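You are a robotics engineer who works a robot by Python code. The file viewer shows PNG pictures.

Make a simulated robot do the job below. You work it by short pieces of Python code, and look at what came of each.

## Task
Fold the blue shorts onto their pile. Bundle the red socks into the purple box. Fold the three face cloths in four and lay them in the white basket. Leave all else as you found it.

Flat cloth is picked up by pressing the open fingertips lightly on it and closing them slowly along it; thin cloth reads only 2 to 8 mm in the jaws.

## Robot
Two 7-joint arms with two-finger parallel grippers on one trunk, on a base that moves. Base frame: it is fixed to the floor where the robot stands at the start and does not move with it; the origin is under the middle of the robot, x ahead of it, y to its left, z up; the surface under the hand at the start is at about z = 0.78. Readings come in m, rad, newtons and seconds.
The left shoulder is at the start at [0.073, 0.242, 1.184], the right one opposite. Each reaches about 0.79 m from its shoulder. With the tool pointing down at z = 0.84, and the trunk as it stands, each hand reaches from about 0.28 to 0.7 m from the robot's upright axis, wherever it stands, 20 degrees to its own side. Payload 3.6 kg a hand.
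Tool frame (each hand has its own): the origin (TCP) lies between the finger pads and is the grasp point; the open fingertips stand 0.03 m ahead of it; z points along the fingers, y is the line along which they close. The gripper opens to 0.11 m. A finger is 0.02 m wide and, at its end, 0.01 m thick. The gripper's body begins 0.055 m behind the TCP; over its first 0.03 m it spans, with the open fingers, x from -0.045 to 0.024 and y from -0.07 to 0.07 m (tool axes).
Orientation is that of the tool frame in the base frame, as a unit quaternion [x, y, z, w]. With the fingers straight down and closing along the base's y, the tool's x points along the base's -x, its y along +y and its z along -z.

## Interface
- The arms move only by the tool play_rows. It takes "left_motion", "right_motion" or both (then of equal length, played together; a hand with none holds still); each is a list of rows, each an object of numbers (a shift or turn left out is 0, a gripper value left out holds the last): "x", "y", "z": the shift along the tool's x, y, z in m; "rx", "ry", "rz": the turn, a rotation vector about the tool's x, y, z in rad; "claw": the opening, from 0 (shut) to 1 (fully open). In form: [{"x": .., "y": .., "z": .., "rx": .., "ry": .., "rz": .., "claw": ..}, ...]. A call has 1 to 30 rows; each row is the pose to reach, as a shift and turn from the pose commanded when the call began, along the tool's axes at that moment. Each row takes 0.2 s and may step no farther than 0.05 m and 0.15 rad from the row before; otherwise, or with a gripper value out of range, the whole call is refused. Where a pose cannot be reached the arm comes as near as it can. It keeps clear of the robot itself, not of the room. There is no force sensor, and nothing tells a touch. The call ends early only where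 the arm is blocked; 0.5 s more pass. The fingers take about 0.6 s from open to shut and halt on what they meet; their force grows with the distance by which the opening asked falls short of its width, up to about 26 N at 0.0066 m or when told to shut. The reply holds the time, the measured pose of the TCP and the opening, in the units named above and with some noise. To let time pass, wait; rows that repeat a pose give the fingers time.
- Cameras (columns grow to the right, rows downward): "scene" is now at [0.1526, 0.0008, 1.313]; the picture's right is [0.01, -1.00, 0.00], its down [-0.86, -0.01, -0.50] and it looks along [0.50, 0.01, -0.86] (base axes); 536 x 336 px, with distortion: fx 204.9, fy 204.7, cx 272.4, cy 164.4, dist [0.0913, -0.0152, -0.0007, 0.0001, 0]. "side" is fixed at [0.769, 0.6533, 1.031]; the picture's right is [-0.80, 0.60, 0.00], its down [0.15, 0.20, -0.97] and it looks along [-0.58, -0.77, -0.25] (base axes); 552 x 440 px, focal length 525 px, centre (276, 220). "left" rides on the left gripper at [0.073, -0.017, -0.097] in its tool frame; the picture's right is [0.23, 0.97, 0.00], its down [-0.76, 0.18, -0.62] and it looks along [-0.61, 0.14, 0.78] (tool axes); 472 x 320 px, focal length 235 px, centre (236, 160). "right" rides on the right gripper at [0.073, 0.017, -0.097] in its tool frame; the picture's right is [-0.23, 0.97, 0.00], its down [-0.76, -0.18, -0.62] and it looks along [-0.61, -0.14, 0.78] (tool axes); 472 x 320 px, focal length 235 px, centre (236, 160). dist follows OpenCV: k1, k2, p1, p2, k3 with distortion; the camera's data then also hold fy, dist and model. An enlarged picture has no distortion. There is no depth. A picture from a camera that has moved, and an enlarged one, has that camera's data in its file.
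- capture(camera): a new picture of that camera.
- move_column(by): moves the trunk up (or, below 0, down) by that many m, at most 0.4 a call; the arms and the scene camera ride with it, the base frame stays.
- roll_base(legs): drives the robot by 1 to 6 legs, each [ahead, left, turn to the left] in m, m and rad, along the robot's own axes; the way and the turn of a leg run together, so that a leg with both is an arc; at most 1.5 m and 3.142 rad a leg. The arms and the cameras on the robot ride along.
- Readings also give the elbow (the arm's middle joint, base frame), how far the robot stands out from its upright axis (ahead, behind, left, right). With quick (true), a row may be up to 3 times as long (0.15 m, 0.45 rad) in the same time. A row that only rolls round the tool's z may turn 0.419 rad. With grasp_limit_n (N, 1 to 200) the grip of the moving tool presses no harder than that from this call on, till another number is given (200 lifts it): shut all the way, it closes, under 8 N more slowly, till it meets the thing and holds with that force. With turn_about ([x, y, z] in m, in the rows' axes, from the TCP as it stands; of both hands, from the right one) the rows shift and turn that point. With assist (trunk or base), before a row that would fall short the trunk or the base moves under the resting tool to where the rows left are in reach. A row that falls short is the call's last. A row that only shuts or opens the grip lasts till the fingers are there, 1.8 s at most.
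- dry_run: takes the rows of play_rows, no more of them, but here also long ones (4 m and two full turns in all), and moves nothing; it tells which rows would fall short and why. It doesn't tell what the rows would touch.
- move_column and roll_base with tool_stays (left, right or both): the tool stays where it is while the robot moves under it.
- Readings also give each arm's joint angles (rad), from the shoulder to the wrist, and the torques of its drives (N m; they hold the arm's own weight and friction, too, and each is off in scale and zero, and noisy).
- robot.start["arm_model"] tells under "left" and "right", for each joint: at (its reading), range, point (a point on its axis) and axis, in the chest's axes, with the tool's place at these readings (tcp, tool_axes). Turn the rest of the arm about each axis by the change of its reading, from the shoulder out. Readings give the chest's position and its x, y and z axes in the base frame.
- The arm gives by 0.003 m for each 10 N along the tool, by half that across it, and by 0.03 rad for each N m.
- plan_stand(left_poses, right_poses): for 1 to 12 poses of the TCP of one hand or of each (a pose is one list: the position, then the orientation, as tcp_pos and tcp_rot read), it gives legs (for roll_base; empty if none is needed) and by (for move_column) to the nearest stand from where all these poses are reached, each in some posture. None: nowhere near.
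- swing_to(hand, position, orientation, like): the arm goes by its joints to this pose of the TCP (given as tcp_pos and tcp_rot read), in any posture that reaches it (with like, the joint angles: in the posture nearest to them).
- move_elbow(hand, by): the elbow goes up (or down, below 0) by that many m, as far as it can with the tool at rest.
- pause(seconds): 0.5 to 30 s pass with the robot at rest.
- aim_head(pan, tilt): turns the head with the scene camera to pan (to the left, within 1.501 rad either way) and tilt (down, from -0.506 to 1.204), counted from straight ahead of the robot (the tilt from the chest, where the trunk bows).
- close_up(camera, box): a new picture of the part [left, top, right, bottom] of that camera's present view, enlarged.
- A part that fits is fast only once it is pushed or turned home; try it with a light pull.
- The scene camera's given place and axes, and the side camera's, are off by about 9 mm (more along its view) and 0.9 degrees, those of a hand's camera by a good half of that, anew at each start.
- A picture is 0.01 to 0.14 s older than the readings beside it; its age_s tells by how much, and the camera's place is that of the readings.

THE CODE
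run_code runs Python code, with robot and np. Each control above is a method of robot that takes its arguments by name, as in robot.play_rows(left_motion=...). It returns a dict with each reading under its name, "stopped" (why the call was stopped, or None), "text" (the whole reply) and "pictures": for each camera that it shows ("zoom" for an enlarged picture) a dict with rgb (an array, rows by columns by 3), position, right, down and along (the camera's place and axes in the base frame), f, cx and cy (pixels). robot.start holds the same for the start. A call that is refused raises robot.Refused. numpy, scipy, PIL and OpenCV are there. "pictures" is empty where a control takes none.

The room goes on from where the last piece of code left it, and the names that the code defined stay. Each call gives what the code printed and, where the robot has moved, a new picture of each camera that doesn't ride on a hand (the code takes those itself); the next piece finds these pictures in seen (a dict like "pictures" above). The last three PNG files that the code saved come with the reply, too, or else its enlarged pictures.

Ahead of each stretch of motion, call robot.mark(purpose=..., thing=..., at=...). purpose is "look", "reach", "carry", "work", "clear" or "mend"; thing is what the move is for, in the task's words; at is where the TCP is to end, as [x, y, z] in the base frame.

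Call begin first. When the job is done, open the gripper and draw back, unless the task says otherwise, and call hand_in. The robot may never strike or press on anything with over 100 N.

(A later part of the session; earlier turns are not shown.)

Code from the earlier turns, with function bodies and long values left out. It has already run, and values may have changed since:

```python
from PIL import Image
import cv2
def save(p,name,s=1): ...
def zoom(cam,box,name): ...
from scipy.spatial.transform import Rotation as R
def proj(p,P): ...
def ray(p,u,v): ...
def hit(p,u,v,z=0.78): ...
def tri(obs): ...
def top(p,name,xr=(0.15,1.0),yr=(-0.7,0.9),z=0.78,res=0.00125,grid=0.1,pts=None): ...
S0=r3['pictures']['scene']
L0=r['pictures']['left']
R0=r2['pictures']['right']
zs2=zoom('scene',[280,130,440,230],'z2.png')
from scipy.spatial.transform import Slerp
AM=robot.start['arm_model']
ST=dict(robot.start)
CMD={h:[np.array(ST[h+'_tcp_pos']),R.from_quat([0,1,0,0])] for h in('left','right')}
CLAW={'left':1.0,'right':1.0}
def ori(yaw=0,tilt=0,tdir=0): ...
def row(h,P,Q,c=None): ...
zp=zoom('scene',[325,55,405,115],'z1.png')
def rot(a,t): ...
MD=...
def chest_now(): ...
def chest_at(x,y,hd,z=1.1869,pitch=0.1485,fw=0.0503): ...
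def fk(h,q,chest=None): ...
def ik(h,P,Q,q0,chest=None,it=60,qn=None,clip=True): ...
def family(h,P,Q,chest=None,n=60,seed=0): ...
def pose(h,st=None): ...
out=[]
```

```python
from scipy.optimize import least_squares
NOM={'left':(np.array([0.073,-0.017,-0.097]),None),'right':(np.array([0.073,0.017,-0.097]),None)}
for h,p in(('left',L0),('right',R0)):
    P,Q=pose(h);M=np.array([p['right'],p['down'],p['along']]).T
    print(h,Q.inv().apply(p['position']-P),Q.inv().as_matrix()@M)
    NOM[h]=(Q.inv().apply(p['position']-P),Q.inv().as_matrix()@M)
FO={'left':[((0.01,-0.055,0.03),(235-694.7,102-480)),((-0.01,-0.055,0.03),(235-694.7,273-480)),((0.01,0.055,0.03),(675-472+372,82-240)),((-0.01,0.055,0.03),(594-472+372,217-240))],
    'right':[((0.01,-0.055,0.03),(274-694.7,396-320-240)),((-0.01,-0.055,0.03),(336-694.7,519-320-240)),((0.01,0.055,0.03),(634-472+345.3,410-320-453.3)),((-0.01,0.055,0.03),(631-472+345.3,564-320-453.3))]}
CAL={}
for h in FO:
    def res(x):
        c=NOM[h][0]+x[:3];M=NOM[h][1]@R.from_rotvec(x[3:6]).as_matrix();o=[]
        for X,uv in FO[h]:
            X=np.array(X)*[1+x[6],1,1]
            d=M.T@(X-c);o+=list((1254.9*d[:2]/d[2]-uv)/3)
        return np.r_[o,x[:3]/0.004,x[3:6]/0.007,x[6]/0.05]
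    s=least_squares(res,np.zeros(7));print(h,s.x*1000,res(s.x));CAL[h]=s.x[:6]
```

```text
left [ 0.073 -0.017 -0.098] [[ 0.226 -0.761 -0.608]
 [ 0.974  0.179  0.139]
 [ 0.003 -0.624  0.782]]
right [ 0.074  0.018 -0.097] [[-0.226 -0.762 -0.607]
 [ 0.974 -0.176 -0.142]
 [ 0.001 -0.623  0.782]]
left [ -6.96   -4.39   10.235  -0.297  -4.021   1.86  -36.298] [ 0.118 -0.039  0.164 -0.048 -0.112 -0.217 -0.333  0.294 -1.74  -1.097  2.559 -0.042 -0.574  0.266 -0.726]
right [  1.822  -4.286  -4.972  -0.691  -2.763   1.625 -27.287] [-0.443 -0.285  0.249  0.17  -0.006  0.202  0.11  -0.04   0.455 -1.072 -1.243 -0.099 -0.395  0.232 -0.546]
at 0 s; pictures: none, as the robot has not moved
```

```python
def fix(p,h,st):
    """hand picture with corrected camera pose"""
    P,Q=pose(h,st);p=dict(p);M=np.array([p['right'],p['down'],p['along']]).T@R.from_rotvec(CAL[h][3:]).as_matrix()
    p['position']=p['position']+Q.apply(CAL[h][:3]);p['right'],p['down'],p['along']=M.T;return p
L0c=fix(L0,'left',ST);R0c=fix(R0,'right',ST)
print(tri([(R0c,617/2,246/2),(L0c,72/2,169/2)]),tri([(R0c,615/2,300/2),(L0c,91/2,246/2)]),tri([(L0c,421/2,197/2),(R0c,899/2,155/2)]))
def sim(h,q,P0,Q0,wps,chests,n=5):
    log=[];cp=chests[0]
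    for (P,Q),ch in zip(wps,chests[1:]):
        sl=Slerp([0,1],R.concatenate([Q0,Q]));ymin=9;em=0;mm=9
        for t in np.linspace(0,1,n+1)[1:]:
            c=chest_at(*(np.array(cp)*(1-t)+np.array(ch)*t))
            q,e,el=ik(h,P0*(1-t)+np.array(P)*t,sl(t),q,c,it=25)
            ymin=min(ymin,el[1]);em=max(em,e);rg=MD[h]['rg'];mm=min(mm,np.minimum(q-rg[:,0],rg[:,1]-q).min())
        log.append((q.copy(),el,ymin,em,mm));P0=np.array(P);Q0=Q;cp=ch
    return log
def trial(b0,b1,WL,WR,k):
    for h,W in(('left',WL),('right',WR)):
        q=np.array(ST[h+'_joint angles']);P,M,_,_=fk(h,q,chest_at(*b0))
        ch=[b0]+[b0 if i<k else b1 for i in range(len(W))]
        for l in sim(h,q,P,R.from_matrix(M),W,ch):print(h[0],l[0],l[1],'ymin %.3f err %.3f marg %.2f'%l[2:])
WL=[([0.34,-0.10,0.81],ori(90)),([0.5,-0.11,0.98],ori(90,15,-20)),([0.73,-0.125,0.82],ori(90,35,-25))]
WR=[([0.40,-0.385,0.81],ori(-90)),([0.5,-0.39,0.93],ori(-90,15,0)),([0.65,-0.40,0.82],ori(-90,30,0))]
for b0,b1 in [((0,0.03,-25),(0.11,0.03,-25)),((0.03,0.0,-30),(0.11,0,-30)),((0.03,0.04,-30),(0.11,0.04,-30)),((0.05,0.03,-40),(0.05,0.03,-40))]:
    print(b0,b1);trial(b0,b1,WL,WR,1)
```

```text
(array([ 0.517, -0.086,  0.782]), [0.0007795446170201485, 0.0007795446170201681]) (array([ 0.572, -0.09 ,  0.781]), [8.498363923412997e-06, 8.498363923551165e-06]) (array([0.489, 0.117, 0.781]), [0.0004938960782022267, 0.0004938960782022401])
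(0, 0.03, -25) (0.11, 0.03, -25)
l [ 2.253 -0.401 -2.566  1.886  2.789 -0.163  3.002] [ 0.338 -0.011  1.306] ymin -0.011 err 0.131 marg 0.00
l [ 2.773 -0.401 -2.566  2.062  2.862 -0.279  3.002] [0.362 0.028 1.417] ymin -0.005 err 0.114 marg 0.00
l [ 2.256 -0.325 -2.566  1.735  2.862  0.321  2.308] [0.464 0.005 1.312] ymin -0.004 err 0.375 marg 0.00
r [ 1.186  0.561 -1.308  1.354 -2.531  1.734 -1.779] [ 0.122 -0.45   1.049] ymin -0.504 err 0.000 marg 0.33
r [ 1.253  0.793 -1.169  1.782 -2.533  1.755 -1.644] [ 0.182 -0.495  1.088] ymin -0.495 err 0.000 marg 0.32
r [ 1.117  0.351 -1.051  1.003 -2.553  1.133 -1.767] [ 0.268 -0.403  1.025] ymin -0.483 err 0.000 marg 0.28
(0.03, 0.0, -30) (0.11, 0, -30)
l [ 1.711  0.263 -2.237  2.077  1.521 -1.174  3.002] [0.506 0.071 1.165] ymin 0.071 err 0.402 marg 0.00
l [ 2.829 -0.359 -2.566  2.267  2.806 -0.134  3.002] [ 0.358 -0.008  1.43 ] ymin -0.027 err 0.407 marg 0.00
l [ 2.248 -0.032 -2.566  1.918  2.862  0.583  1.82 ] [0.521 0.011 1.321] ymin -0.037 err 0.372 marg 0.00
r [ 1.178  0.483 -1.342  1.444 -2.589  1.778 -1.718] [ 0.127 -0.473  1.041] ymin -0.535 err 0.000 marg 0.27
r [ 1.286  0.613 -1.211  1.734 -2.592  1.8   -1.629] [ 0.187 -0.505  1.08 ] ymin -0.505 err 0.000 marg 0.27
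r [ 1.141  0.17  -1.068  0.902 -2.607  1.136 -1.773] [ 0.268 -0.403  1.026] ymin -0.491 err 0.000 marg 0.22
(0.03, 0.04, -30) (0.11, 0.04, -30)
l [ 2.296 -0.401 -2.566  1.98   2.862 -0.063  3.002] [ 0.358 -0.028  1.317] ymin -0.028 err 0.195 marg 0.00
l [ 2.787 -0.401 -2.566  2.123  2.862 -0.242  3.002] [0.359 0.018 1.419] ymin -0.020 err 0.117 marg 0.00
l [ 2.282 -0.227 -2.566  1.847  2.862  0.425  2.181] [0.479 0.007 1.324] ymin -0.012 err 0.393 marg 0.00
r [ 1.194  0.522 -1.33   1.368 -2.542  1.742 -1.812] [ 0.12  -0.442  1.048] ymin -0.498 err 0.000 marg 0.32
r [ 1.294  0.663 -1.194  1.661 -2.535  1.754 -1.723] [ 0.175 -0.474  1.086] ymin -0.474 err 0.000 marg 0.32
r [ 1.175  0.175 -1.037  0.771 -2.506  1.091 -1.91 ] [ 0.272 -0.367  1.036] ymin -0.460 err 0.000 marg 0.29
(0.05, 0.03, -40) (0.05, 0.03, -40)
l [ 1.527  0.431 -2.065  2.149  1.493 -1.429  3.002] [0.547 0.067 1.117] ymin 0.053 err 0.459 marg 0.00
l [ 2.7    0.003 -2.566  2.291  1.597 -0.461  3.002] [0.396 0.034 1.431] ymin 0.034 err 0.448 marg 0.00
l [ 0.631  0.332 -0.268  1.412  0.587 -1.496  2.917] [0.444 0.138 0.934] ymin 0.100 err 0.333 marg 0.00
r [ 1.229  0.295 -1.377  1.242 -2.569  1.757 -1.885] [ 0.117 -0.424  1.045] ymin -0.503 err 0.000 marg 0.29
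r [ 1.404  0.163 -1.234  1.098 -2.535  1.693 -1.92 ] [ 0.163 -0.411  1.097] ymin -0.424 err 0.000 marg 0.30
r [ 1.252 -0.241 -1.203  0.335 -2.37   0.969 -2.007] [ 0.238 -0.262  1.084] ymin -0.385 err 0.095 marg 0.00
at 0 s; pictures: none, as the robot has not moved
```

```python
WL=[([0.335,-0.10,0.81],ori(-90)),([0.5,-0.11,0.98],ori(-90,15,-20)),([0.73,-0.125,0.82],ori(-90,35,-25))]
WR=[([0.39,-0.385,0.81],ori(-90)),([0.5,-0.39,0.93],ori(-90,15,0)),([0.65,-0.40,0.82],ori(-90,30,0))]
for b0,b1 in [((0,0.05,-25),(0.11,0.05,-25)),((0.0,0.06,-30),(0.11,0.03,-30)),((0.0,0.08,-20),(0.11,0.05,-25)),((0.0,0.04,-35),(0.11,0.0,-35))]:
    print(b0,b1);trial(b0,b1,WL,WR,1)
```

```text
(0, 0.05, -25) (0.11, 0.05, -25)
l [ 1.078  0.251 -1.476  1.785  1.605 -1.988  1.008] [0.412 0.179 1.002] ymin 0.179 err 0.000 marg 0.50
l [ 1.5    0.285 -1.421  1.98   1.936 -2.218  1.272] [0.573 0.167 1.122] ymin 0.167 err 0.000 marg 0.53
l [ 1.11   0.3   -1.257  1.246  0.847 -1.321  0.256] [0.535 0.191 1.017] ymin 0.185 err 0.000 marg 0.61
r [ 1.183  0.61  -1.304  1.363 -2.51   1.718 -1.808] [ 0.11  -0.44   1.052] ymin -0.485 err 0.000 marg 0.35
r [ 1.257  0.818 -1.163  1.742 -2.501  1.73  -1.692] [ 0.176 -0.478  1.091] ymin -0.478 err 0.000 marg 0.35
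r [ 1.131  0.357 -1.04   0.943 -2.501  1.111 -1.833] [ 0.269 -0.385  1.03 ] ymin -0.466 err 0.000 marg 0.32
(0.0, 0.06, -30) (0.11, 0.03, -30)
l [ 1.079  0.323 -1.47   1.833  1.605 -1.972  1.065] [0.43  0.173 1.004] ymin 0.173 err 0.000 marg 0.50
l [ 1.512  0.453 -1.434  2.139  1.966 -2.215  1.359] [0.595 0.157 1.128] ymin 0.157 err 0.000 marg 0.37
l [ 1.055  0.5   -1.227  1.441  0.858 -1.369  0.339] [0.555 0.197 1.015] ymin 0.179 err 0.000 marg 0.45
r [ 1.224  0.467 -1.323  1.212 -2.512  1.717 -1.901] [ 0.107 -0.414  1.052] ymin -0.477 err 0.000 marg 0.35
r [ 1.294  0.653 -1.202  1.681 -2.545  1.762 -1.696] [ 0.178 -0.482  1.085] ymin -0.482 err 0.000 marg 0.32
r [ 1.167  0.177 -1.049  0.809 -2.529  1.1   -1.871] [ 0.271 -0.377  1.033] ymin -0.468 err 0.000 marg 0.28
(0.0, 0.08, -20) (0.11, 0.05, -25)
l [ 1.089  0.056 -1.47   1.577  1.596 -1.986  0.904] [0.383 0.185 1.002] ymin 0.185 err 0.000 marg 0.46
l [ 1.494  0.285 -1.415  1.98   1.937 -2.227  1.275] [0.573 0.167 1.12 ] ymin 0.167 err 0.000 marg 0.51
l [ 1.105  0.299 -1.248  1.246  0.844 -1.324  0.252] [0.535 0.191 1.015] ymin 0.185 err 0.000 marg 0.61
r [ 1.153  0.778 -1.279  1.406 -2.446  1.667 -1.821] [ 0.111 -0.429  1.062] ymin -0.455 err 0.000 marg 0.36
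r [ 1.273  0.822 -1.186  1.742 -2.485  1.714 -1.68 ] [ 0.176 -0.479  1.094] ymin -0.479 err 0.000 marg 0.38
r [ 1.141  0.362 -1.064  0.943 -2.482  1.1   -1.822] [ 0.27  -0.387  1.032] ymin -0.467 err 0.000 marg 0.34
(0.0, 0.04, -35) (0.11, 0.0, -35)
l [ 1.058  0.485 -1.473  1.985  1.587 -1.952  1.138] [0.453 0.164 1.009] ymin 0.164 err 0.000 marg 0.46
l [ 1.513  0.654 -1.439  2.325  1.987 -2.211  1.437] [0.615 0.146 1.134] ymin 0.146 err 0.000 marg 0.19
l [ 0.99   0.727 -1.209  1.633  0.865 -1.371  0.419] [0.572 0.2   1.025] ymin 0.173 err 0.000 marg 0.27
r [ 1.245  0.304 -1.347  1.117 -2.538  1.729 -1.92 ] [ 0.106 -0.41   1.05 ] ymin -0.495 err 0.000 marg 0.32
r [ 1.318  0.479 -1.239  1.628 -2.592  1.793 -1.681] [ 0.181 -0.491  1.08 ] ymin -0.491 err 0.000 marg 0.27
r [ 1.193 -0.016 -1.056  0.665 -2.561  1.076 -1.889] [ 0.272 -0.372  1.04 ] ymin -0.475 err 0.000 marg 0.23
at 0 s; pictures: none, as the robot has not moved
```

```python
def marked(cam,box,pts=(),col=(255,0,0)):
    rr=robot.close_up(camera=cam,box=box);p=rr['pictures']['zoom']
    if cam in CAL and cam!='scene' and cam!='side':p=fix(p,cam,ST)
    im=p['rgb'].copy()
    for X in pts:
        u,v=proj(p,X);cv2.circle(im,(int(round(u)),int(round(v))),2,col,-1)
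    return p,im
def tips(h,st=None):
    st=st or ST;P,Q=pose(h,st);w=st[h+'_gripper_width']/2
    return [P+Q.apply([sx*0.0097,sy*w,0.03]) for sy in(-1,1) for sx in(-1,1)]
known=[[0.517,-0.086,0.782],[0.572,-0.09,0.781],[0.489,0.117,0.781]]
pa,a=marked('scene',[160,110,250,166],tips('left')+known)
pb,b=marked('scene',[295,120,415,195],tips('right')+known)
pc,c=marked('scene',[180,215,400,300])
Image.fromarray(a).resize((1072,a.shape[0]*2)).save('a.png');Image.fromarray(b).resize((1072,b.shape[0]*2)).save('b.png');Image.fromarray(c).save('c.png')
print(a.shape,b.shape)
```

```text
(332, 536, 3) (332, 536, 3)
at 0 s; pictures: a.png, b.png, c.png
```

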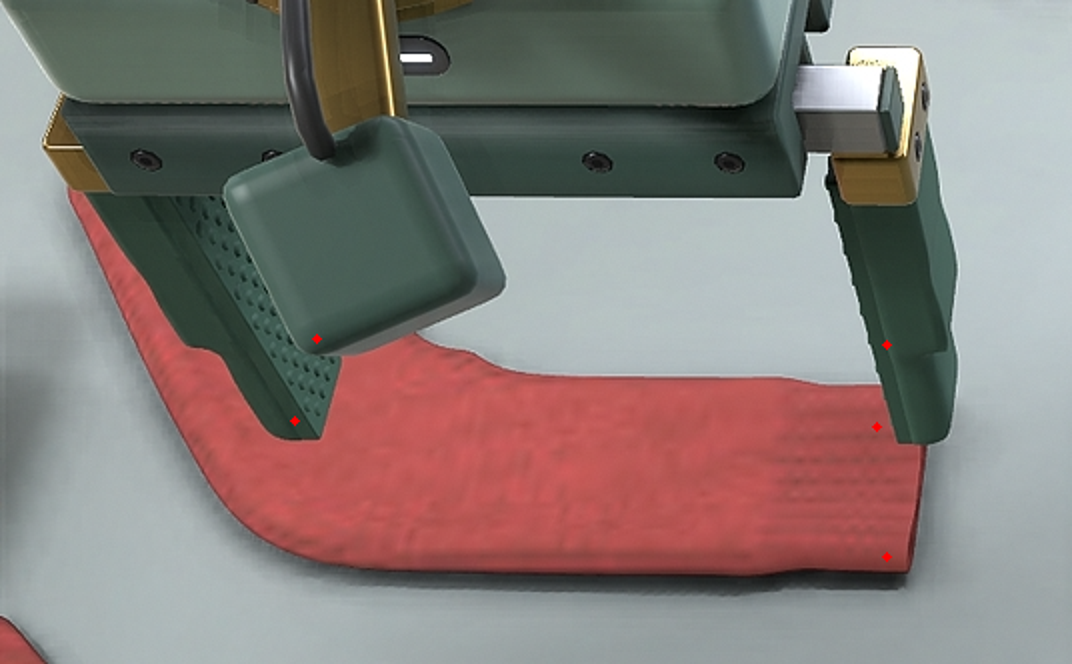

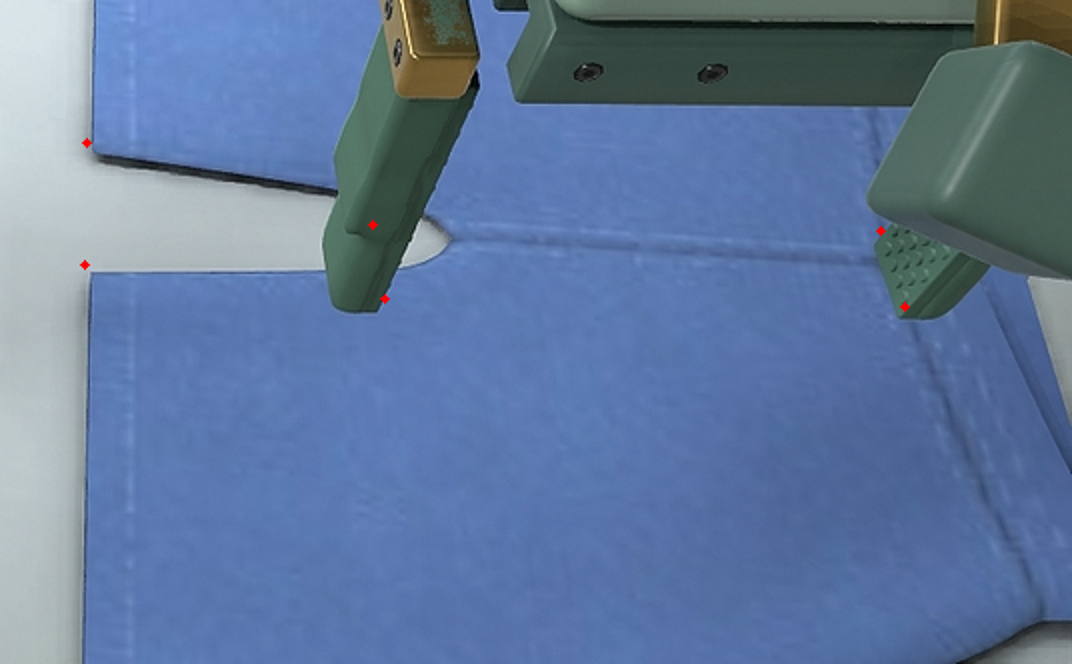

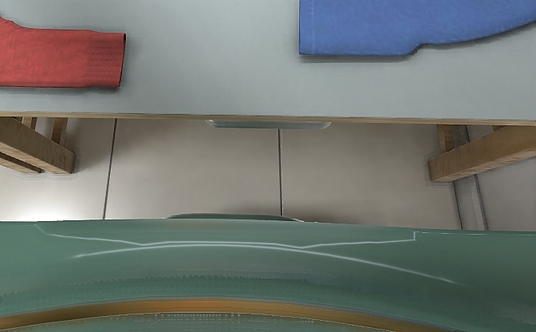

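```python
tl=tips('left');trr=tips('right')
SOBS=[(pa,tl[1],(899/2,443/2),0.0007),(pa,tl[3],(318/2,439/2),0.0007),(pa,tl[2],(341/2,358/2),0.0007),(pa,known[2],(909/2,571/2),0.002),
      (pb,trr[3],(378/2,311/2),0.0007),(pb,trr[1],(899/2,318/2),0.0007),(pb,trr[0],(873/2,243/2),0.0007),(pb,known[0],(91/2,273/2),0.002),(pb,known[1],(93/2,151/2),0.002)]
def fixc(p,x):
    p=dict(p);M0=np.array([p['right'],p['down'],p['along']]).T;M=M0@R.from_rotvec(x[3:6]).as_matrix()
    p['position']=p['position']+M0@x[:3];p['right'],p['down'],p['along']=M.T;return p
def calfit(OBS):
    def res(x):
        o=[]
        for p,X,uv,s in OBS:
            q=fixc(p,x);d=np.linalg.norm(np.array(X)-q['position']);o+=list((proj(q,X)-uv)/q['f']*d/s)
        return np.r_[o,x[:3]/[0.006,0.006,0.012],x[3:]/0.012]
    s=least_squares(res,np.zeros(6));print(s.x*1000,res(s.x));return s.x
CS=calfit(SOBS)
S0c=fixc(S0,CS)
top(S0c,'t.png',xr=(0.25,0.95),yr=(-0.55,0.45),res=0.001,grid=0.05,z=0.783)
top(R0c,'tr.png',xr=(0.25,0.7),yr=(-0.5,0.0),res=0.0006,grid=0.05,z=0.783)
```

```text
[ 2.065 -1.595 -6.275  2.29  -8.297  0.363] [-1.93   0.102  0.736 -0.009  0.432 -0.018 -0.693 -0.308  1.383 -0.029 -0.424 -0.124  0.045  0.111 -0.01  -0.02  -0.049  0.16   0.344 -0.266 -0.523  0.191
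 -0.691  0.03 ]
at 0 s; pictures: t.png, tr.png
```

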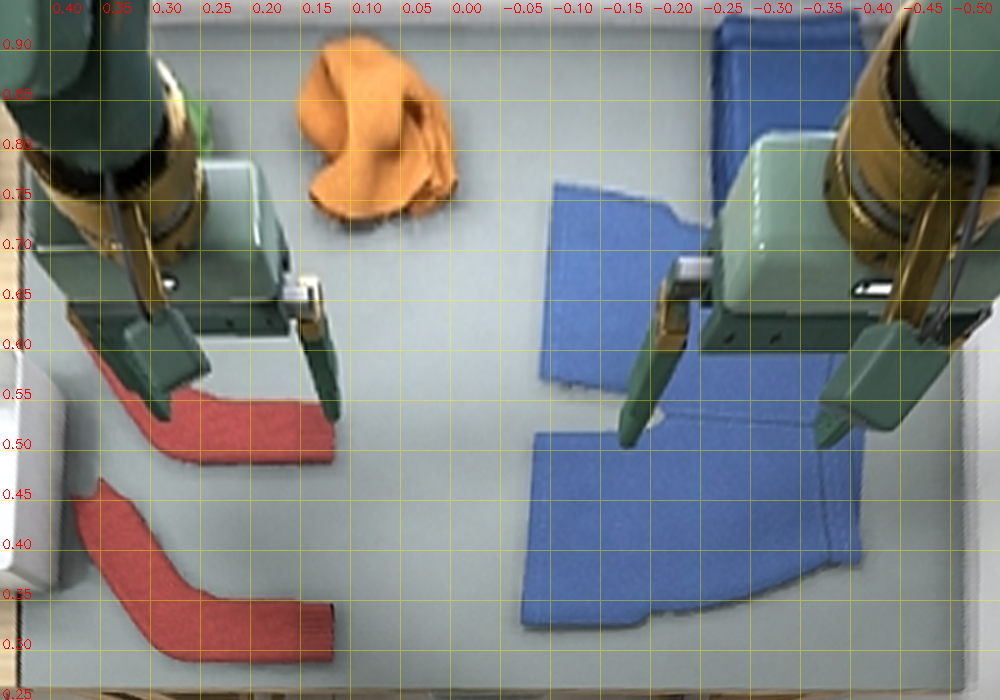

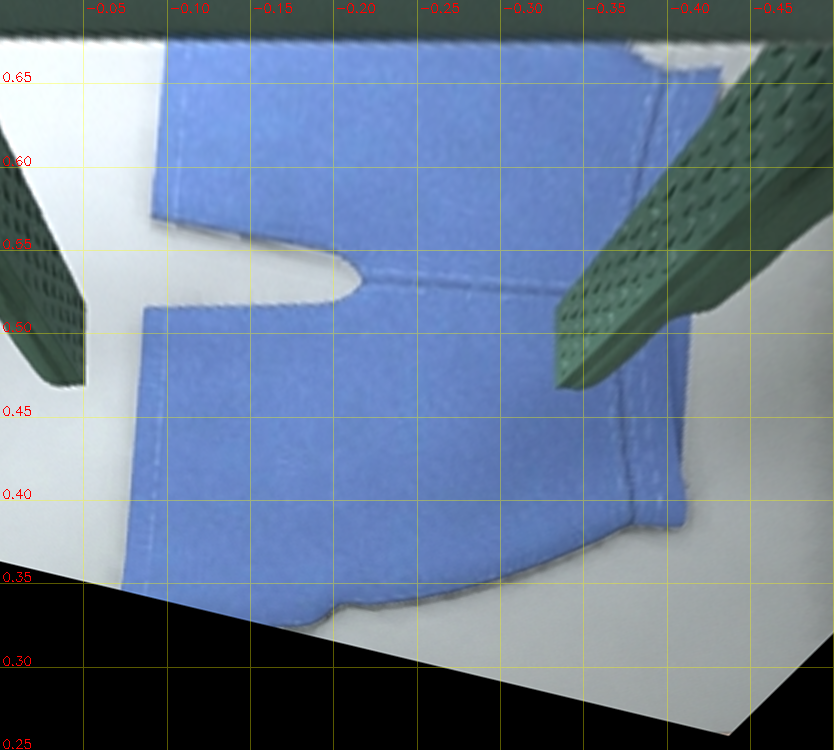

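```python
def upd(r,sync=()):
    global ST
    for k,v in r.items():
        if k not in('pictures',):ST[k]=v
    for h in sync:CMD[h]=list(pose(h))
    return r
def rep(extra=''):
    for h in('left','right'):
        P,Q=pose(h);e=P-CMD[h][0];a=(Q*CMD[h][1].inv()).as_rotvec()
        print(h[0],'tcp',np.round(P,4).tolist(),'err mm',np.round(e*1000,1),'rot',np.round(a,3),'w %.4f'%ST[h+'_gripper_width'],'elb',np.array(ST[h+'_elbow']))
        print('   q',np.round(ST[h+'_joint angles'],2),'tq',ST[h+'_joint torques'])
    print('t',ST['time'],'base',ST['robot x, y, heading'],'chest',ST['chest position'],'stopped',ST['stopped'],extra)
robot.mark(purpose='reach',thing='blue shorts',at=[0.344,-0.095,0.83])
r=upd(robot.roll_base(legs=[[0,0.085,0],[0,0,-0.436]]),('left','right'));print(r['text']);print(robot.capture(camera='left').keys())
```

```text
time: 2.5
left_tcp_pos: [0.449, 0.0294, 0.9686]
left_tcp_rot: [0.222, 0.975, 0.0, -0.001]
left_gripper_width: 0.1099
left_joint angles: [1.536, 0.679, -1.44, 2.014, 2.121, -2.019, 1.995]
left_joint torques: [15.06, 1.01, 8.58, 1.02, -0.24, 0.09, -0.22]
left_elbow: [0.4766, 0.3167, 1.1409]
right_tcp_pos: [0.2638, -0.2307, 1.0199]
right_tcp_rot: [0.224, 0.975, 0.001, -0.001]
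right_gripper_width: 0.1099
right_joint angles: [1.637, 0.817, -1.382, 2.253, -2.253, 2.107, -2.426]
right_joint torques: [13.38, 0.04, 5.71, -0.62, 0.05, -0.01, -0.17]
right_elbow: [0.0814, -0.4535, 1.1719]
trunk travel left (down, up): [-0.3, 0.463]
robot x, y, heading: [0.0002, 0.0843, -0.445]
stands out: [0.487, 0.295, 0.48, 0.516]
chest position: [0.0487, 0.0623, 1.1858]
chest axes: [[0.8909, -0.4295, -0.148], [0.4342, 0.9008, -0.0004], [0.1335, -0.0639, 0.989]]
head pan, tilt: [0.01, 1.04]
dict_keys(['stopped', 'text', 'taken', 'pictures'])
at 2 s; pictures: scene, side
```

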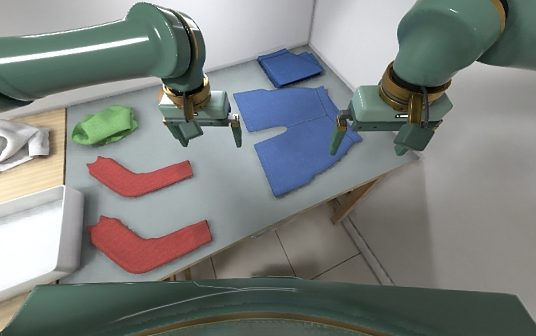

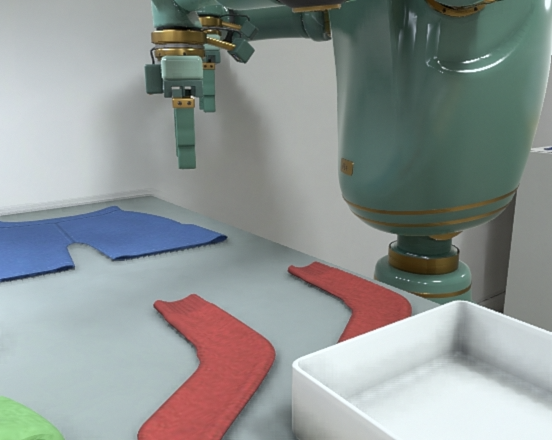

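```python
def sc(box=None):
    if box is None:p=robot.capture(camera='scene')['pictures']['scene']
    else:p=robot.close_up(camera='scene',box=box)['pictures']['zoom']
    return fixc(p,CS)
def hc(h,box=None):
    if box is None:p=robot.capture(camera=h)['pictures'][h]
    else:p=robot.close_up(camera=h,box=box)['pictures']['zoom']
    return fix(p,h,ST)
S1=sc();zp1=sc([245,38,335,94]);save(zp1,'a.png',2)
top(S1,'t.png',xr=(0.2,1.0),yr=(-0.6,0.7),res=0.001,grid=0.05,z=0.783)
zg=sc([0,90,160,190]);save(zg,'b.png',2)
```

```text
at 2 s; pictures: a.png, t.png, b.png
```

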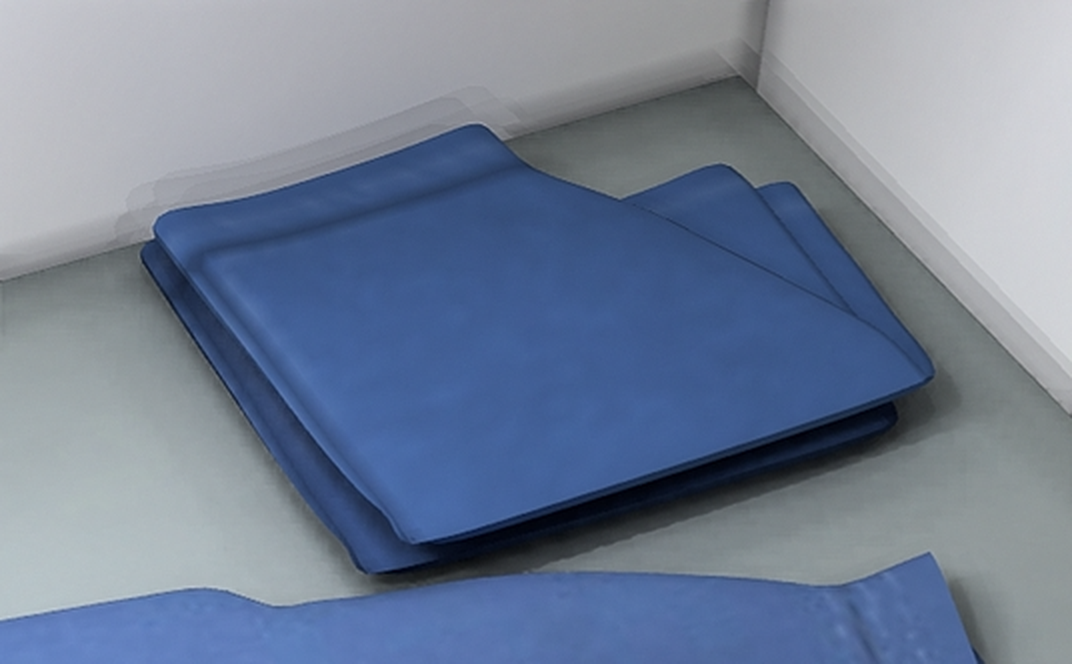

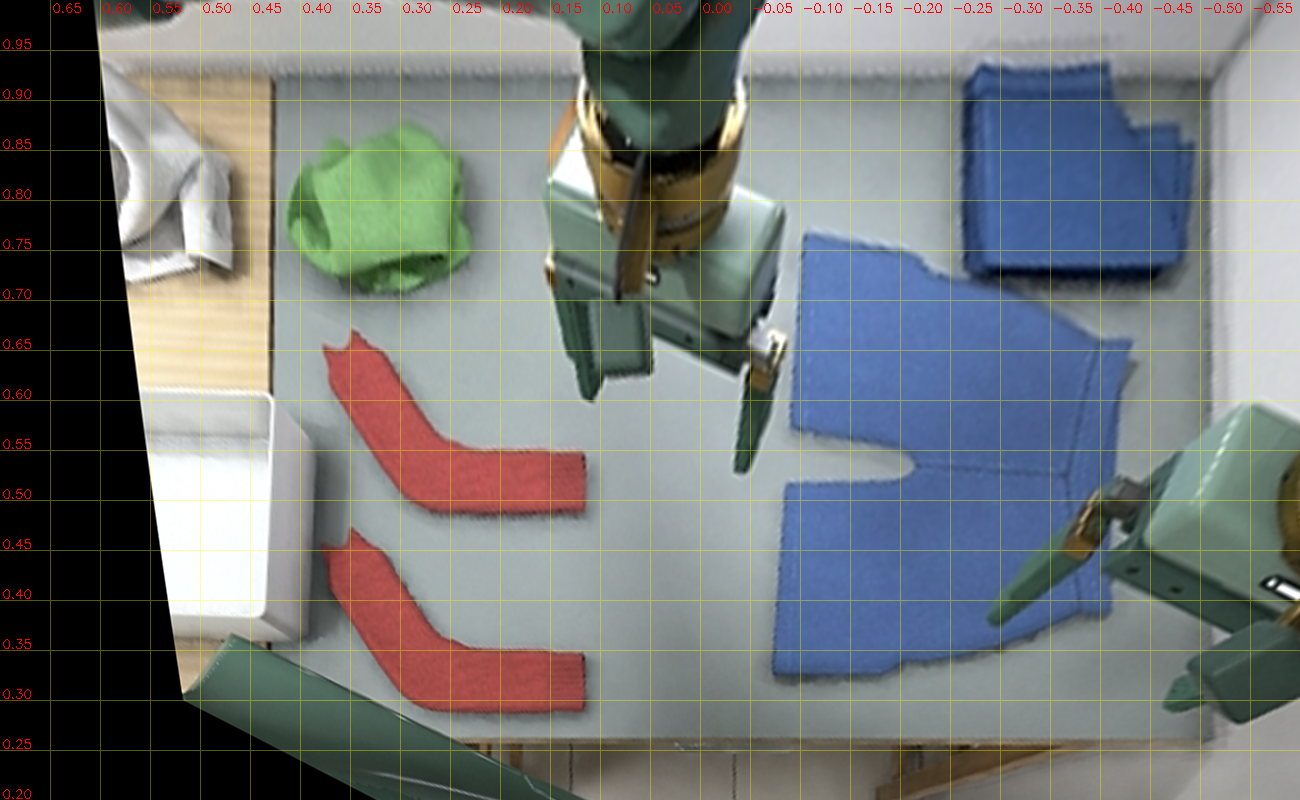

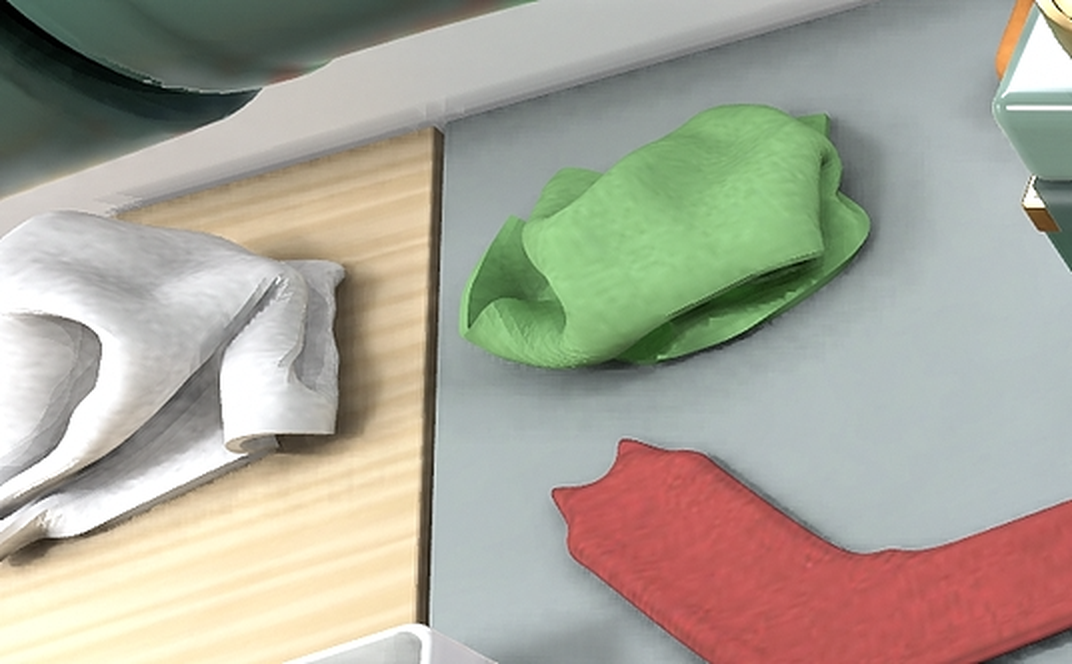

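```python
zpc=fixc(zp,CS)
print(tri([(zpc,158,60),(zp1,80,107.5)]),tri([(zpc,337,59),(zp1,241.5,62.5)]),tri([(zpc,146,72),(zp1,71,126)]))
for uv in[(160,215),(483,125),(408,541),(932,375),(722,165),(365,572),(895,422)]:print(uv,hit(zp1,uv[0]/2,uv[1]/2,0.80),hit(zp1,uv[0]/2,uv[1]/2,0.785))
def build(W,v=0.2,w=0.6,ns=None,smooth=True):
    """W: {hand:[(P,Q,claw or None),...]} -> {hand:[(P,Q,c)] per row}"""
    hs=list(W);n=len(W[hs[0]]);K={}
    for h in hs:
        K[h]=[(CMD[h][0].copy(),CMD[h][1],CLAW[h])]
        for wp in W[h]:
            P,Q,c=(list(wp)+[None,None])[:3];pv=K[h][-1]
            K[h].append((pv[0] if P is None else np.array(P,float),pv[1] if Q is None else Q,pv[2] if c is None else c))
    vs=v if np.ndim(v) else [v]*n
    out={h:[] for h in hs}
    for i in range(n):
        m=1
        for h in hs:
            a,b=K[h][i],K[h][i+1]
            m=max(m,np.linalg.norm(b[0]-a[0])/(min(vs[i],0.245)*0.2),(a[1].inv()*b[1]).magnitude()/(w*0.2))
        m=int(np.ceil(m-1e-6))
        if ns is not None and ns[i]:m=max(m,ns[i])
        for h in hs:
            a,b=K[h][i],K[h][i+1];rv=(a[1].inv()*b[1]).as_rotvec()
            for t in np.arange(1,m+1)/m:out[h].append((a[0]*(1-t)+b[0]*t,a[1]*R.from_rotvec(rv*t),a[2]*(1-t)+b[2]*t))
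    return out
def play(rows,dry=False,quiet=False,**kw):
    hs=list(rows);N=len(rows[hs[0]]);k=int(np.ceil(N/30));sz=int(np.ceil(N/k))
    if dry:
        idx=np.unique(np.linspace(0,N-1,min(N,30)).round().astype(int))
        t=robot.dry_run(**{h+'_motion':[row(h,*rows[h][i]) for i in idx] for h in hs})['text'];print('dry',N,'rows:',t);return 'every row is in reach' in t and 'short' not in t
    for s in range(0,N,sz):
        r=robot.play_rows(**{h+'_motion':[row(h,*x) for x in rows[h][s:s+sz]] for h in hs},**kw);upd(r)
        for h in hs:
            x=rows[h][s:s+sz][-1];CMD[h]=[x[0].copy(),x[1]];CLAW[h]=x[2]
        if r['stopped']:
            print('STOPPED',r['text'])
            for h in hs:CMD[h]=list(pose(h))
            break
    if not quiet:rep()
    return r
def predict(rows):
    for h in rows:
        q=np.array(ST[h+'_joint angles']);E=[];mm=9;em=0;rg=MD[h]['rg']
        for P,Q,c in rows[h]:
            q,e,el=ik(h,P,Q,q,it=20);E.append(el);em=max(em,e);mm=min(mm,np.minimum(q-rg[:,0],rg[:,1]-q).min())
        E=np.array(E);print('pred',h[0],q,'elbow end',E[-1],'ymin %.3f zmin %.3f err %.3f marg %.2f'%(E[:,1].min(),E[:,2].min(),em,mm))
def go(left=None,right=None,v=0.2,w=0.6,ns=None,test=False,check=True,**kw):
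    W={h:x for h,x in(('left',left),('right',right)) if x is not None}
    rows=build(W,v,w,ns)
    if test:predict(rows);return play(rows,dry=True)
    if check and not play(rows,dry=True):predict(rows);raise RuntimeError('not in reach')
    return play(rows,**kw)
def cl(w):return w/0.11
go(left=[([0.40,-0.06,0.90],ori(-70),cl(0.06)),([0.347,-0.097,0.84],ori(-94),cl(0.04))],right=[([0.36,-0.32,0.91],ori(-70),cl(0.06)),([0.409,-0.392,0.84],ori(-94),cl(0.04))],test=True)
```

```text
(array([ 0.859, -0.251,  0.833]), [0.0004224042105910511, 0.0004224042105908351]) (array([ 0.921, -0.403,  0.791]), [0.0007244967129745912, 0.0007244967129744384]) (array([ 0.964, -0.283,  0.75 ]), [0.0007680941099326073, 0.0007680941099327038])
(160, 215) [ 0.907 -0.27   0.8  ] [ 0.929 -0.278  0.785]
(483, 125) [ 0.907 -0.395  0.8  ] [ 0.929 -0.407  0.785]
(408, 541) [ 0.717 -0.274  0.8  ] [ 0.734 -0.282  0.785]
(932, 375) [ 0.717 -0.465  0.8  ] [ 0.734 -0.479  0.785]
(722, 165) [ 0.849 -0.461  0.8  ] [ 0.869 -0.474  0.785]
(365, 572) [ 0.71  -0.256  0.8  ] [ 0.726 -0.263  0.785]
(895, 422) [ 0.701 -0.442  0.8  ] [ 0.718 -0.455  0.785]
pred l [ 1.147  0.183 -1.434  1.718  1.706 -2.051  0.966] elbow end [0.422 0.182 1.018] ymin 0.182 zmin 1.018 err 0.000 marg 0.51
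pred r [ 1.271  0.587 -1.292  1.219 -2.469  1.761 -1.896] elbow end [ 0.123 -0.408  1.071] ymin -0.453 zmin 1.071 err 0.000 marg 0.32
dry 11 rows: every row is in reach
at 2 s; pictures: scene, side
```

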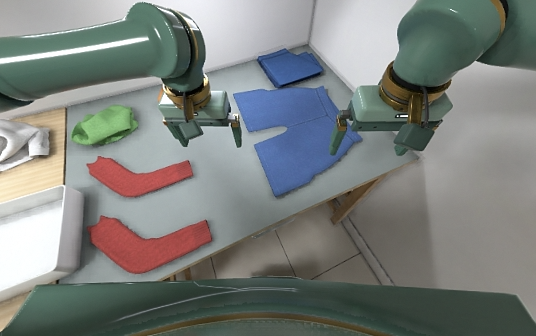

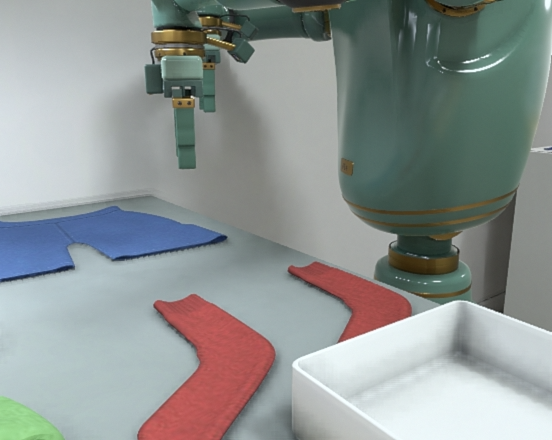

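```python
robot.mark(purpose='reach',thing='blue shorts',at=[0.347,-0.097,0.81])
go(left=[([0.40,-0.06,0.90],ori(-70),cl(0.06)),([0.347,-0.097,0.84],ori(-94),cl(0.04))],right=[([0.36,-0.32,0.91],ori(-70),cl(0.06)),([0.409,-0.392,0.84],ori(-94),cl(0.04))],v=0.24,w=0.7)
def draw(p,pts,col=(255,0,0),s=2):
    im=cv2.resize(p['rgb'],None,fx=s,fy=s,interpolation=cv2.INTER_CUBIC)
    for X in pts:
        u,v=(proj(p,X)+0.5)*s-0.5
        if abs(u)<5000 and abs(v)<5000:cv2.circle(im,(int(round(u)),int(round(v))),2,col,-1)
    return im
def hview(h,z=0.78,name=None):
    p=hc(h);t=tips(h);a=pose(h)[1].apply([0,0,1])
    im=draw(p,t+[x+a*(z-x[2])/a[2] for x in t]);Image.fromarray(im).save(name or h[0]+'.png');return p
L1=hview('left');R1=hview('right')
```

```text
dry 9 rows: every row is in reach
l tcp [0.349, -0.0971, 0.8376] err mm [ 2.  -0.1 -2.4] rot [-0.    -0.003  0.003] w 0.0398 elb [0.425 0.183 1.02 ]
   q [ 1.16  0.18 -1.45  1.71  1.7  -2.02  0.96] tq [15.55, -1.74, 7.56, 3.0, -0.21, -0.05, -0.14]
r tcp [0.4078, -0.3926, 0.8393] err mm [-1.2 -0.6 -0.7] rot [ 0.001 -0.004  0.006] w 0.0403 elb [ 0.122 -0.411  1.073]
   q [ 1.27  0.6  -1.3   1.23 -2.46  1.75 -1.89] tq [17.57, 2.21, 5.92, 1.97, 0.15, -0.08, -0.21]
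t 5.4 base [0.0002, 0.0842, -0.445] chest [0.0474, 0.0615, 1.1867] stopped None
at 5 s; pictures: scene, side, l.png, r.png
```

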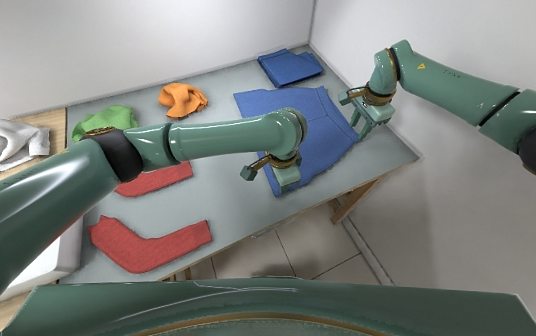

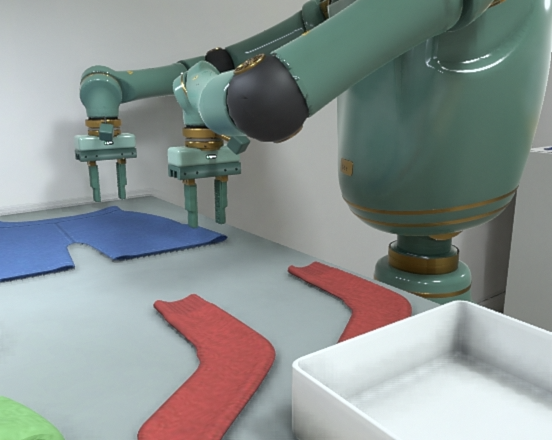

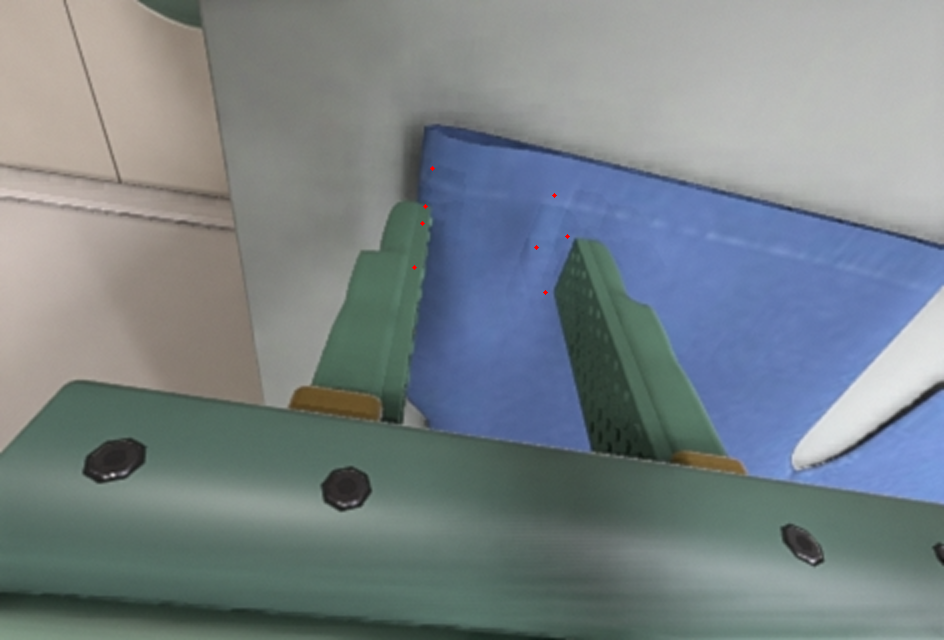

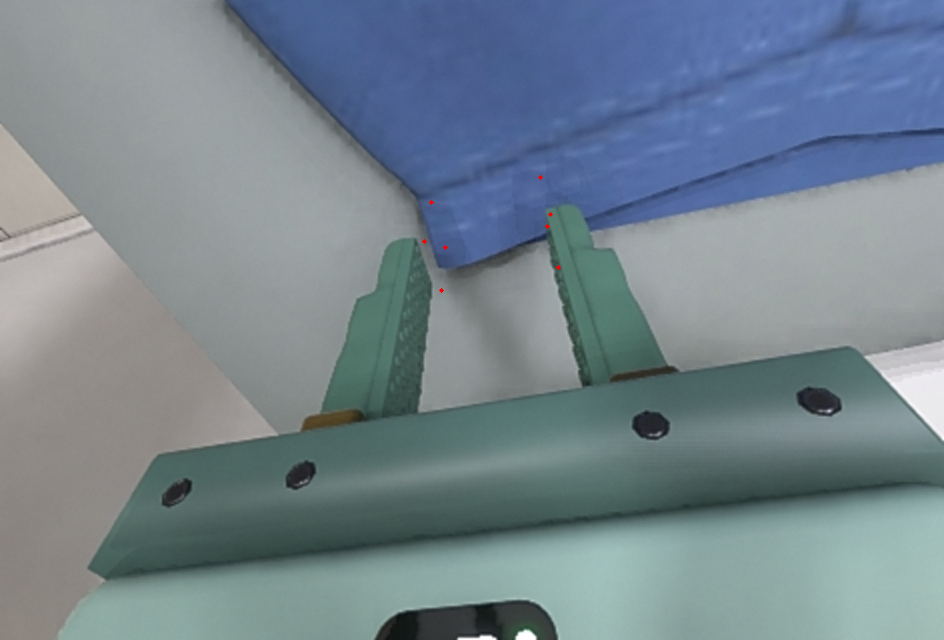

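```python
ims=[];ZZ={}
for h,b in(('left',[190,55,310,155]),('right',[180,85,300,155])):
    p=robot.close_up(camera=h,box=b)['pictures']['zoom'];ZZ[h]=p;print(h,p['rgb'].shape,p['f'],p['cx'],p['cy']);save(p,h[0]+'.png',2)
zs=zoom('side',[160,170,250,250],'a.png')
```

```text
left (320, 472, 3) 753.0 191.2 336.0
right (320, 472, 3) 925.5 220.3 317.3
at 5 s; pictures: l.png, r.png, a.png
```

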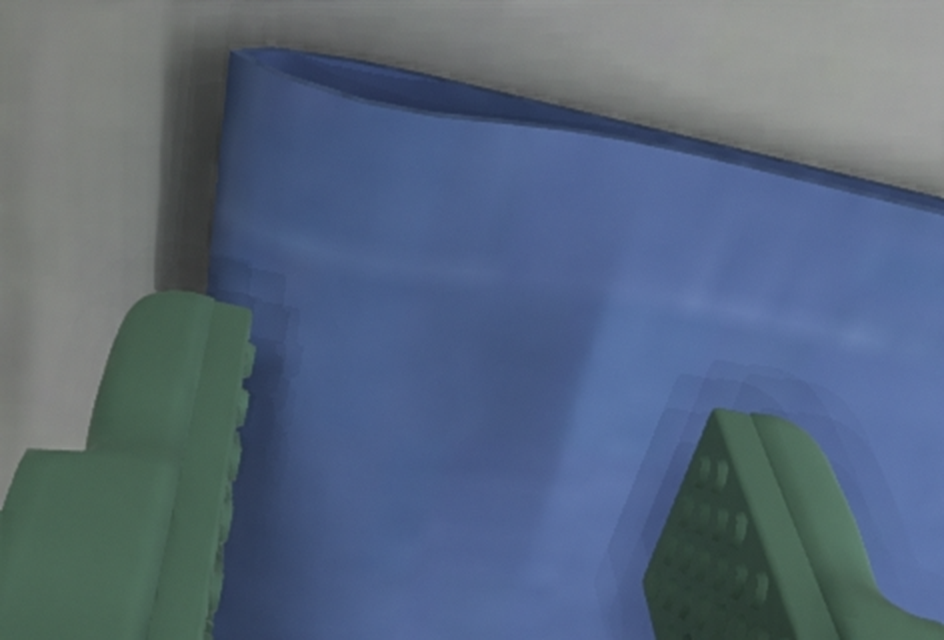

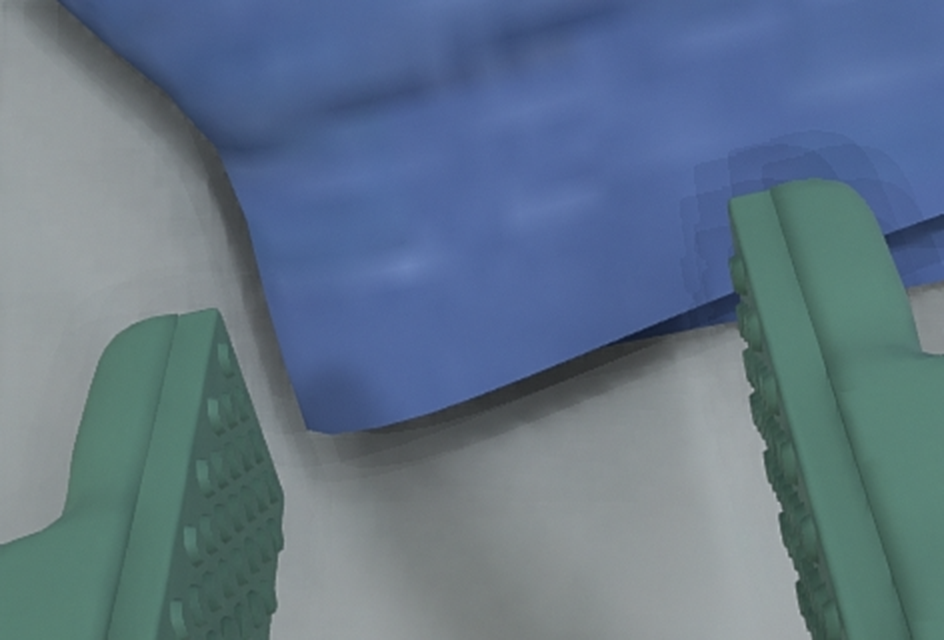

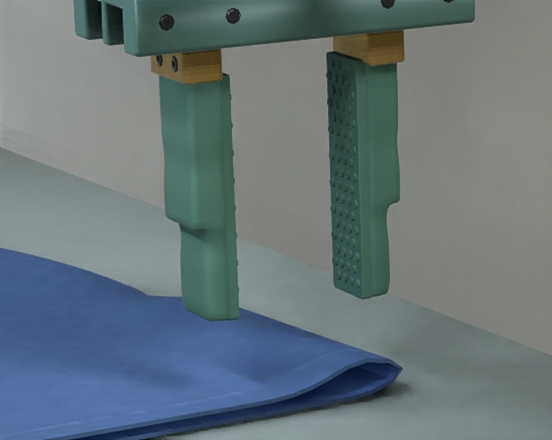

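```python
FO2={h:[(X,(uv[0]/1254.9,uv[1]/1254.9)) for X,uv in FO[h]] for h in FO}
def nz(p,u,v):return ((u/2-p['cx'])/p['f'],(v/2-p['cy'])/p['f'])
FO2['left']+=[((0.01,-0.02,0.03),nz(ZZ['left'],251,309)),((0.01,0.02,0.03),nz(ZZ['left'],715,408)),((-0.01,0.02,0.03),nz(ZZ['left'],643,582))]
FO2['right']+=[((0.01,-0.02,0.03),nz(ZZ['right'],217,308)),((-0.01,-0.02,0.03),nz(ZZ['right'],283,494)),((0.01,0.02,0.03),nz(ZZ['right'],729,200))]
for h,sg in(('left',1),('right',-1)):
    M=np.array([[0.226*sg,0.974,0.0],[-0.7615,0.1775*sg,-0.6235],[-0.6075,0.1405*sg,0.782]]).T
    NOM[h]=(np.array([0.0733,-0.0173*sg,-0.0974]),R.from_matrix(M).as_matrix())
def res(x):
    o=[]
    for k,h in enumerate(('left','right')):
        y=x[6*k:6*k+6];c=NOM[h][0]+y[:3];M=NOM[h][1]@R.from_rotvec(y[3:6]).as_matrix()
        for X,uv in FO2[h]:
            X=np.array(X)*[1+x[12],1,1]+[0,np.sign(X[1])*x[13],0]
            d=M.T@(X-c);o+=list((d[:2]/d[2]-uv)/0.0015)
        o+=list(NOM[h][1].T@y[:3]/[0.004,0.004,0.008])+list(y[3:]/0.007)
    return np.r_[o,x[12]/0.05,x[13]/0.002]
s=least_squares(res,np.zeros(14));print(s.x*1000,res(s.x))
CAL={'left':s.x[:6],'right':s.x[6:12]}
L0c=fix(L0,'left',robot.start);R0c=fix(R0,'right',robot.start)
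print(tri([(R0c,617/2,246/2),(L0c,72/2,169/2)]),tri([(R0c,615/2,300/2),(L0c,91/2,246/2)]),tri([(L0c,421/2,197/2),(R0c,899/2,155/2)]))
Lz=fix(ZZ['left'],'left',ST);Rz=fix(ZZ['right'],'right',ST)
z2c=fixc(zs2,CS)
print('hem corner',tri([(Lz,231/2,50/2),(z2c,85,266)]),'waist corner',tri([(Rz,310/2,431/2),(R0c,173/2,187/2)]),tri([(Rz,310/2,431/2),(z2c,484,201)]))
```

```text
[ -6.527  -5.043   7.589  -0.205  -2.623   0.968   3.743  -3.702  -7.24   -1.016  -1.632   0.795 -27.384   0.962] [ 0.022  0.405 -0.085 -0.073  0.006  0.233 -0.119  0.482  0.076 -0.205 -0.047 -0.446  0.052 -0.402 -1.596 -0.163  1.149 -0.029 -0.375  0.138 -0.203 -0.364
  0.219 -0.762  0.053  0.869  0.114 -1.035 -0.112 -0.208  0.112  1.938 -0.218 -0.41  -1.112  0.58  -0.927 -0.145 -0.233  0.114 -0.548  0.481]
(array([ 0.515, -0.085,  0.786]), [0.0015816638341649594, 0.001581663834164913]) (array([ 0.57 , -0.089,  0.785]), [0.0007135208729895381, 0.0007135208729896326]) (array([0.486, 0.117, 0.785]), [0.0013559871946525375, 0.0013559871946524074])
hem corner (array([ 0.326, -0.072,  0.784]), [0.0007822936531688651, 0.0007822936531689136]) waist corner (array([ 0.384, -0.405,  0.788]), [0.00044234403406228604, 0.000442344034062521]) (array([ 0.384, -0.406,  0.788]), [0.0008444267950939749, 0.0008444267950940036])
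at 5 s; pictures: none, as the robot has not moved
```

```python
def campose(h):
    p=robot.capture(camera=h)['pictures'][h];M=np.array([p['right'],p['down'],p['along']]).T
    Q=R.from_matrix(M@NOM[h][1].T);return p['position']-Q.apply(NOM[h][0]),Q
for h in('left','right'):
    for i in range(4):
        P,Q=campose(h);print(h,np.round(P,4).tolist(),(Q*CMD[h][1].inv()).as_rotvec())
    print('fk',fk(h,ST[h+'_joint angles'])[0].round(4).tolist(),'read',ST[h+'_tcp_pos'],CMD[h][0])
```

```text
left [0.3511, -0.0982, 0.837] [ 0.002 -0.004  0.005]
left [0.3511, -0.0982, 0.837] [ 0.002 -0.004  0.005]
left [0.3511, -0.0982, 0.837] [ 0.002 -0.004  0.005]
left [0.3511, -0.0982, 0.837] [ 0.002 -0.004  0.005]
fk [0.3484, -0.0977, 0.8387] read [0.349, -0.0971, 0.8376] [ 0.347 -0.097  0.84 ]
right [0.4069, -0.3897, 0.8399] [ 0.002 -0.003  0.004]
right [0.4069, -0.3897, 0.8399] [ 0.002 -0.003  0.004]
right [0.4069, -0.3897, 0.8399] [ 0.002 -0.003  0.004]
right [0.4069, -0.3897, 0.8399] [ 0.002 -0.003  0.004]
fk [0.406, -0.3928, 0.8398] read [0.4078, -0.3926, 0.8393] [ 0.409 -0.392  0.84 ]
at 5 s; pictures: none, as the robot has not moved
```

```python
CMD['left'][0]+=np.array([2,-0.5,-2.2])/1000;CMD['right'][0]+=np.array([-1.5,0.5,-0.4])/1000
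go(left=[([0.348,-0.097,0.822],None,None),([0.348,-0.097,0.8125],None,None)],right=[([0.408,-0.389,0.822],None,None),([0.408,-0.389,0.8125],None,None)],v=[0.08,0.03],check=False)
zs=zoom('side',[160,180,250,260],'a.png');zs=zoom('side',[70,170,150,235],'b.png')
L1=hview('left')
```

```text
l tcp [0.3464, -0.0994, 0.8142] err mm [-1.6 -2.4  1.7] rot [ 0.001 -0.001  0.003] w 0.0398 elb [0.412 0.184 1.005]
   q [ 1.1   0.17 -1.44  1.66  1.62 -1.99  0.9 ] tq [15.05, -1.65, 7.42, 3.78, -0.16, -0.04, -0.08]
r tcp [0.4099, -0.3889, 0.8129] err mm [1.9 0.1 0.4] rot [ 0.001 -0.004  0.006] w 0.0396 elb [ 0.125 -0.401  1.06 ]
   q [ 1.23  0.56 -1.3   1.17 -2.46  1.69 -1.88] tq [17.15, 1.05, 5.23, 2.15, 0.16, -0.21, -0.19]
t 6.6 base [0.0002, 0.0842, -0.445] chest [0.0472, 0.0618, 1.1868] stopped None
at 7 s; pictures: scene, side, a.png, b.png, l.png
```

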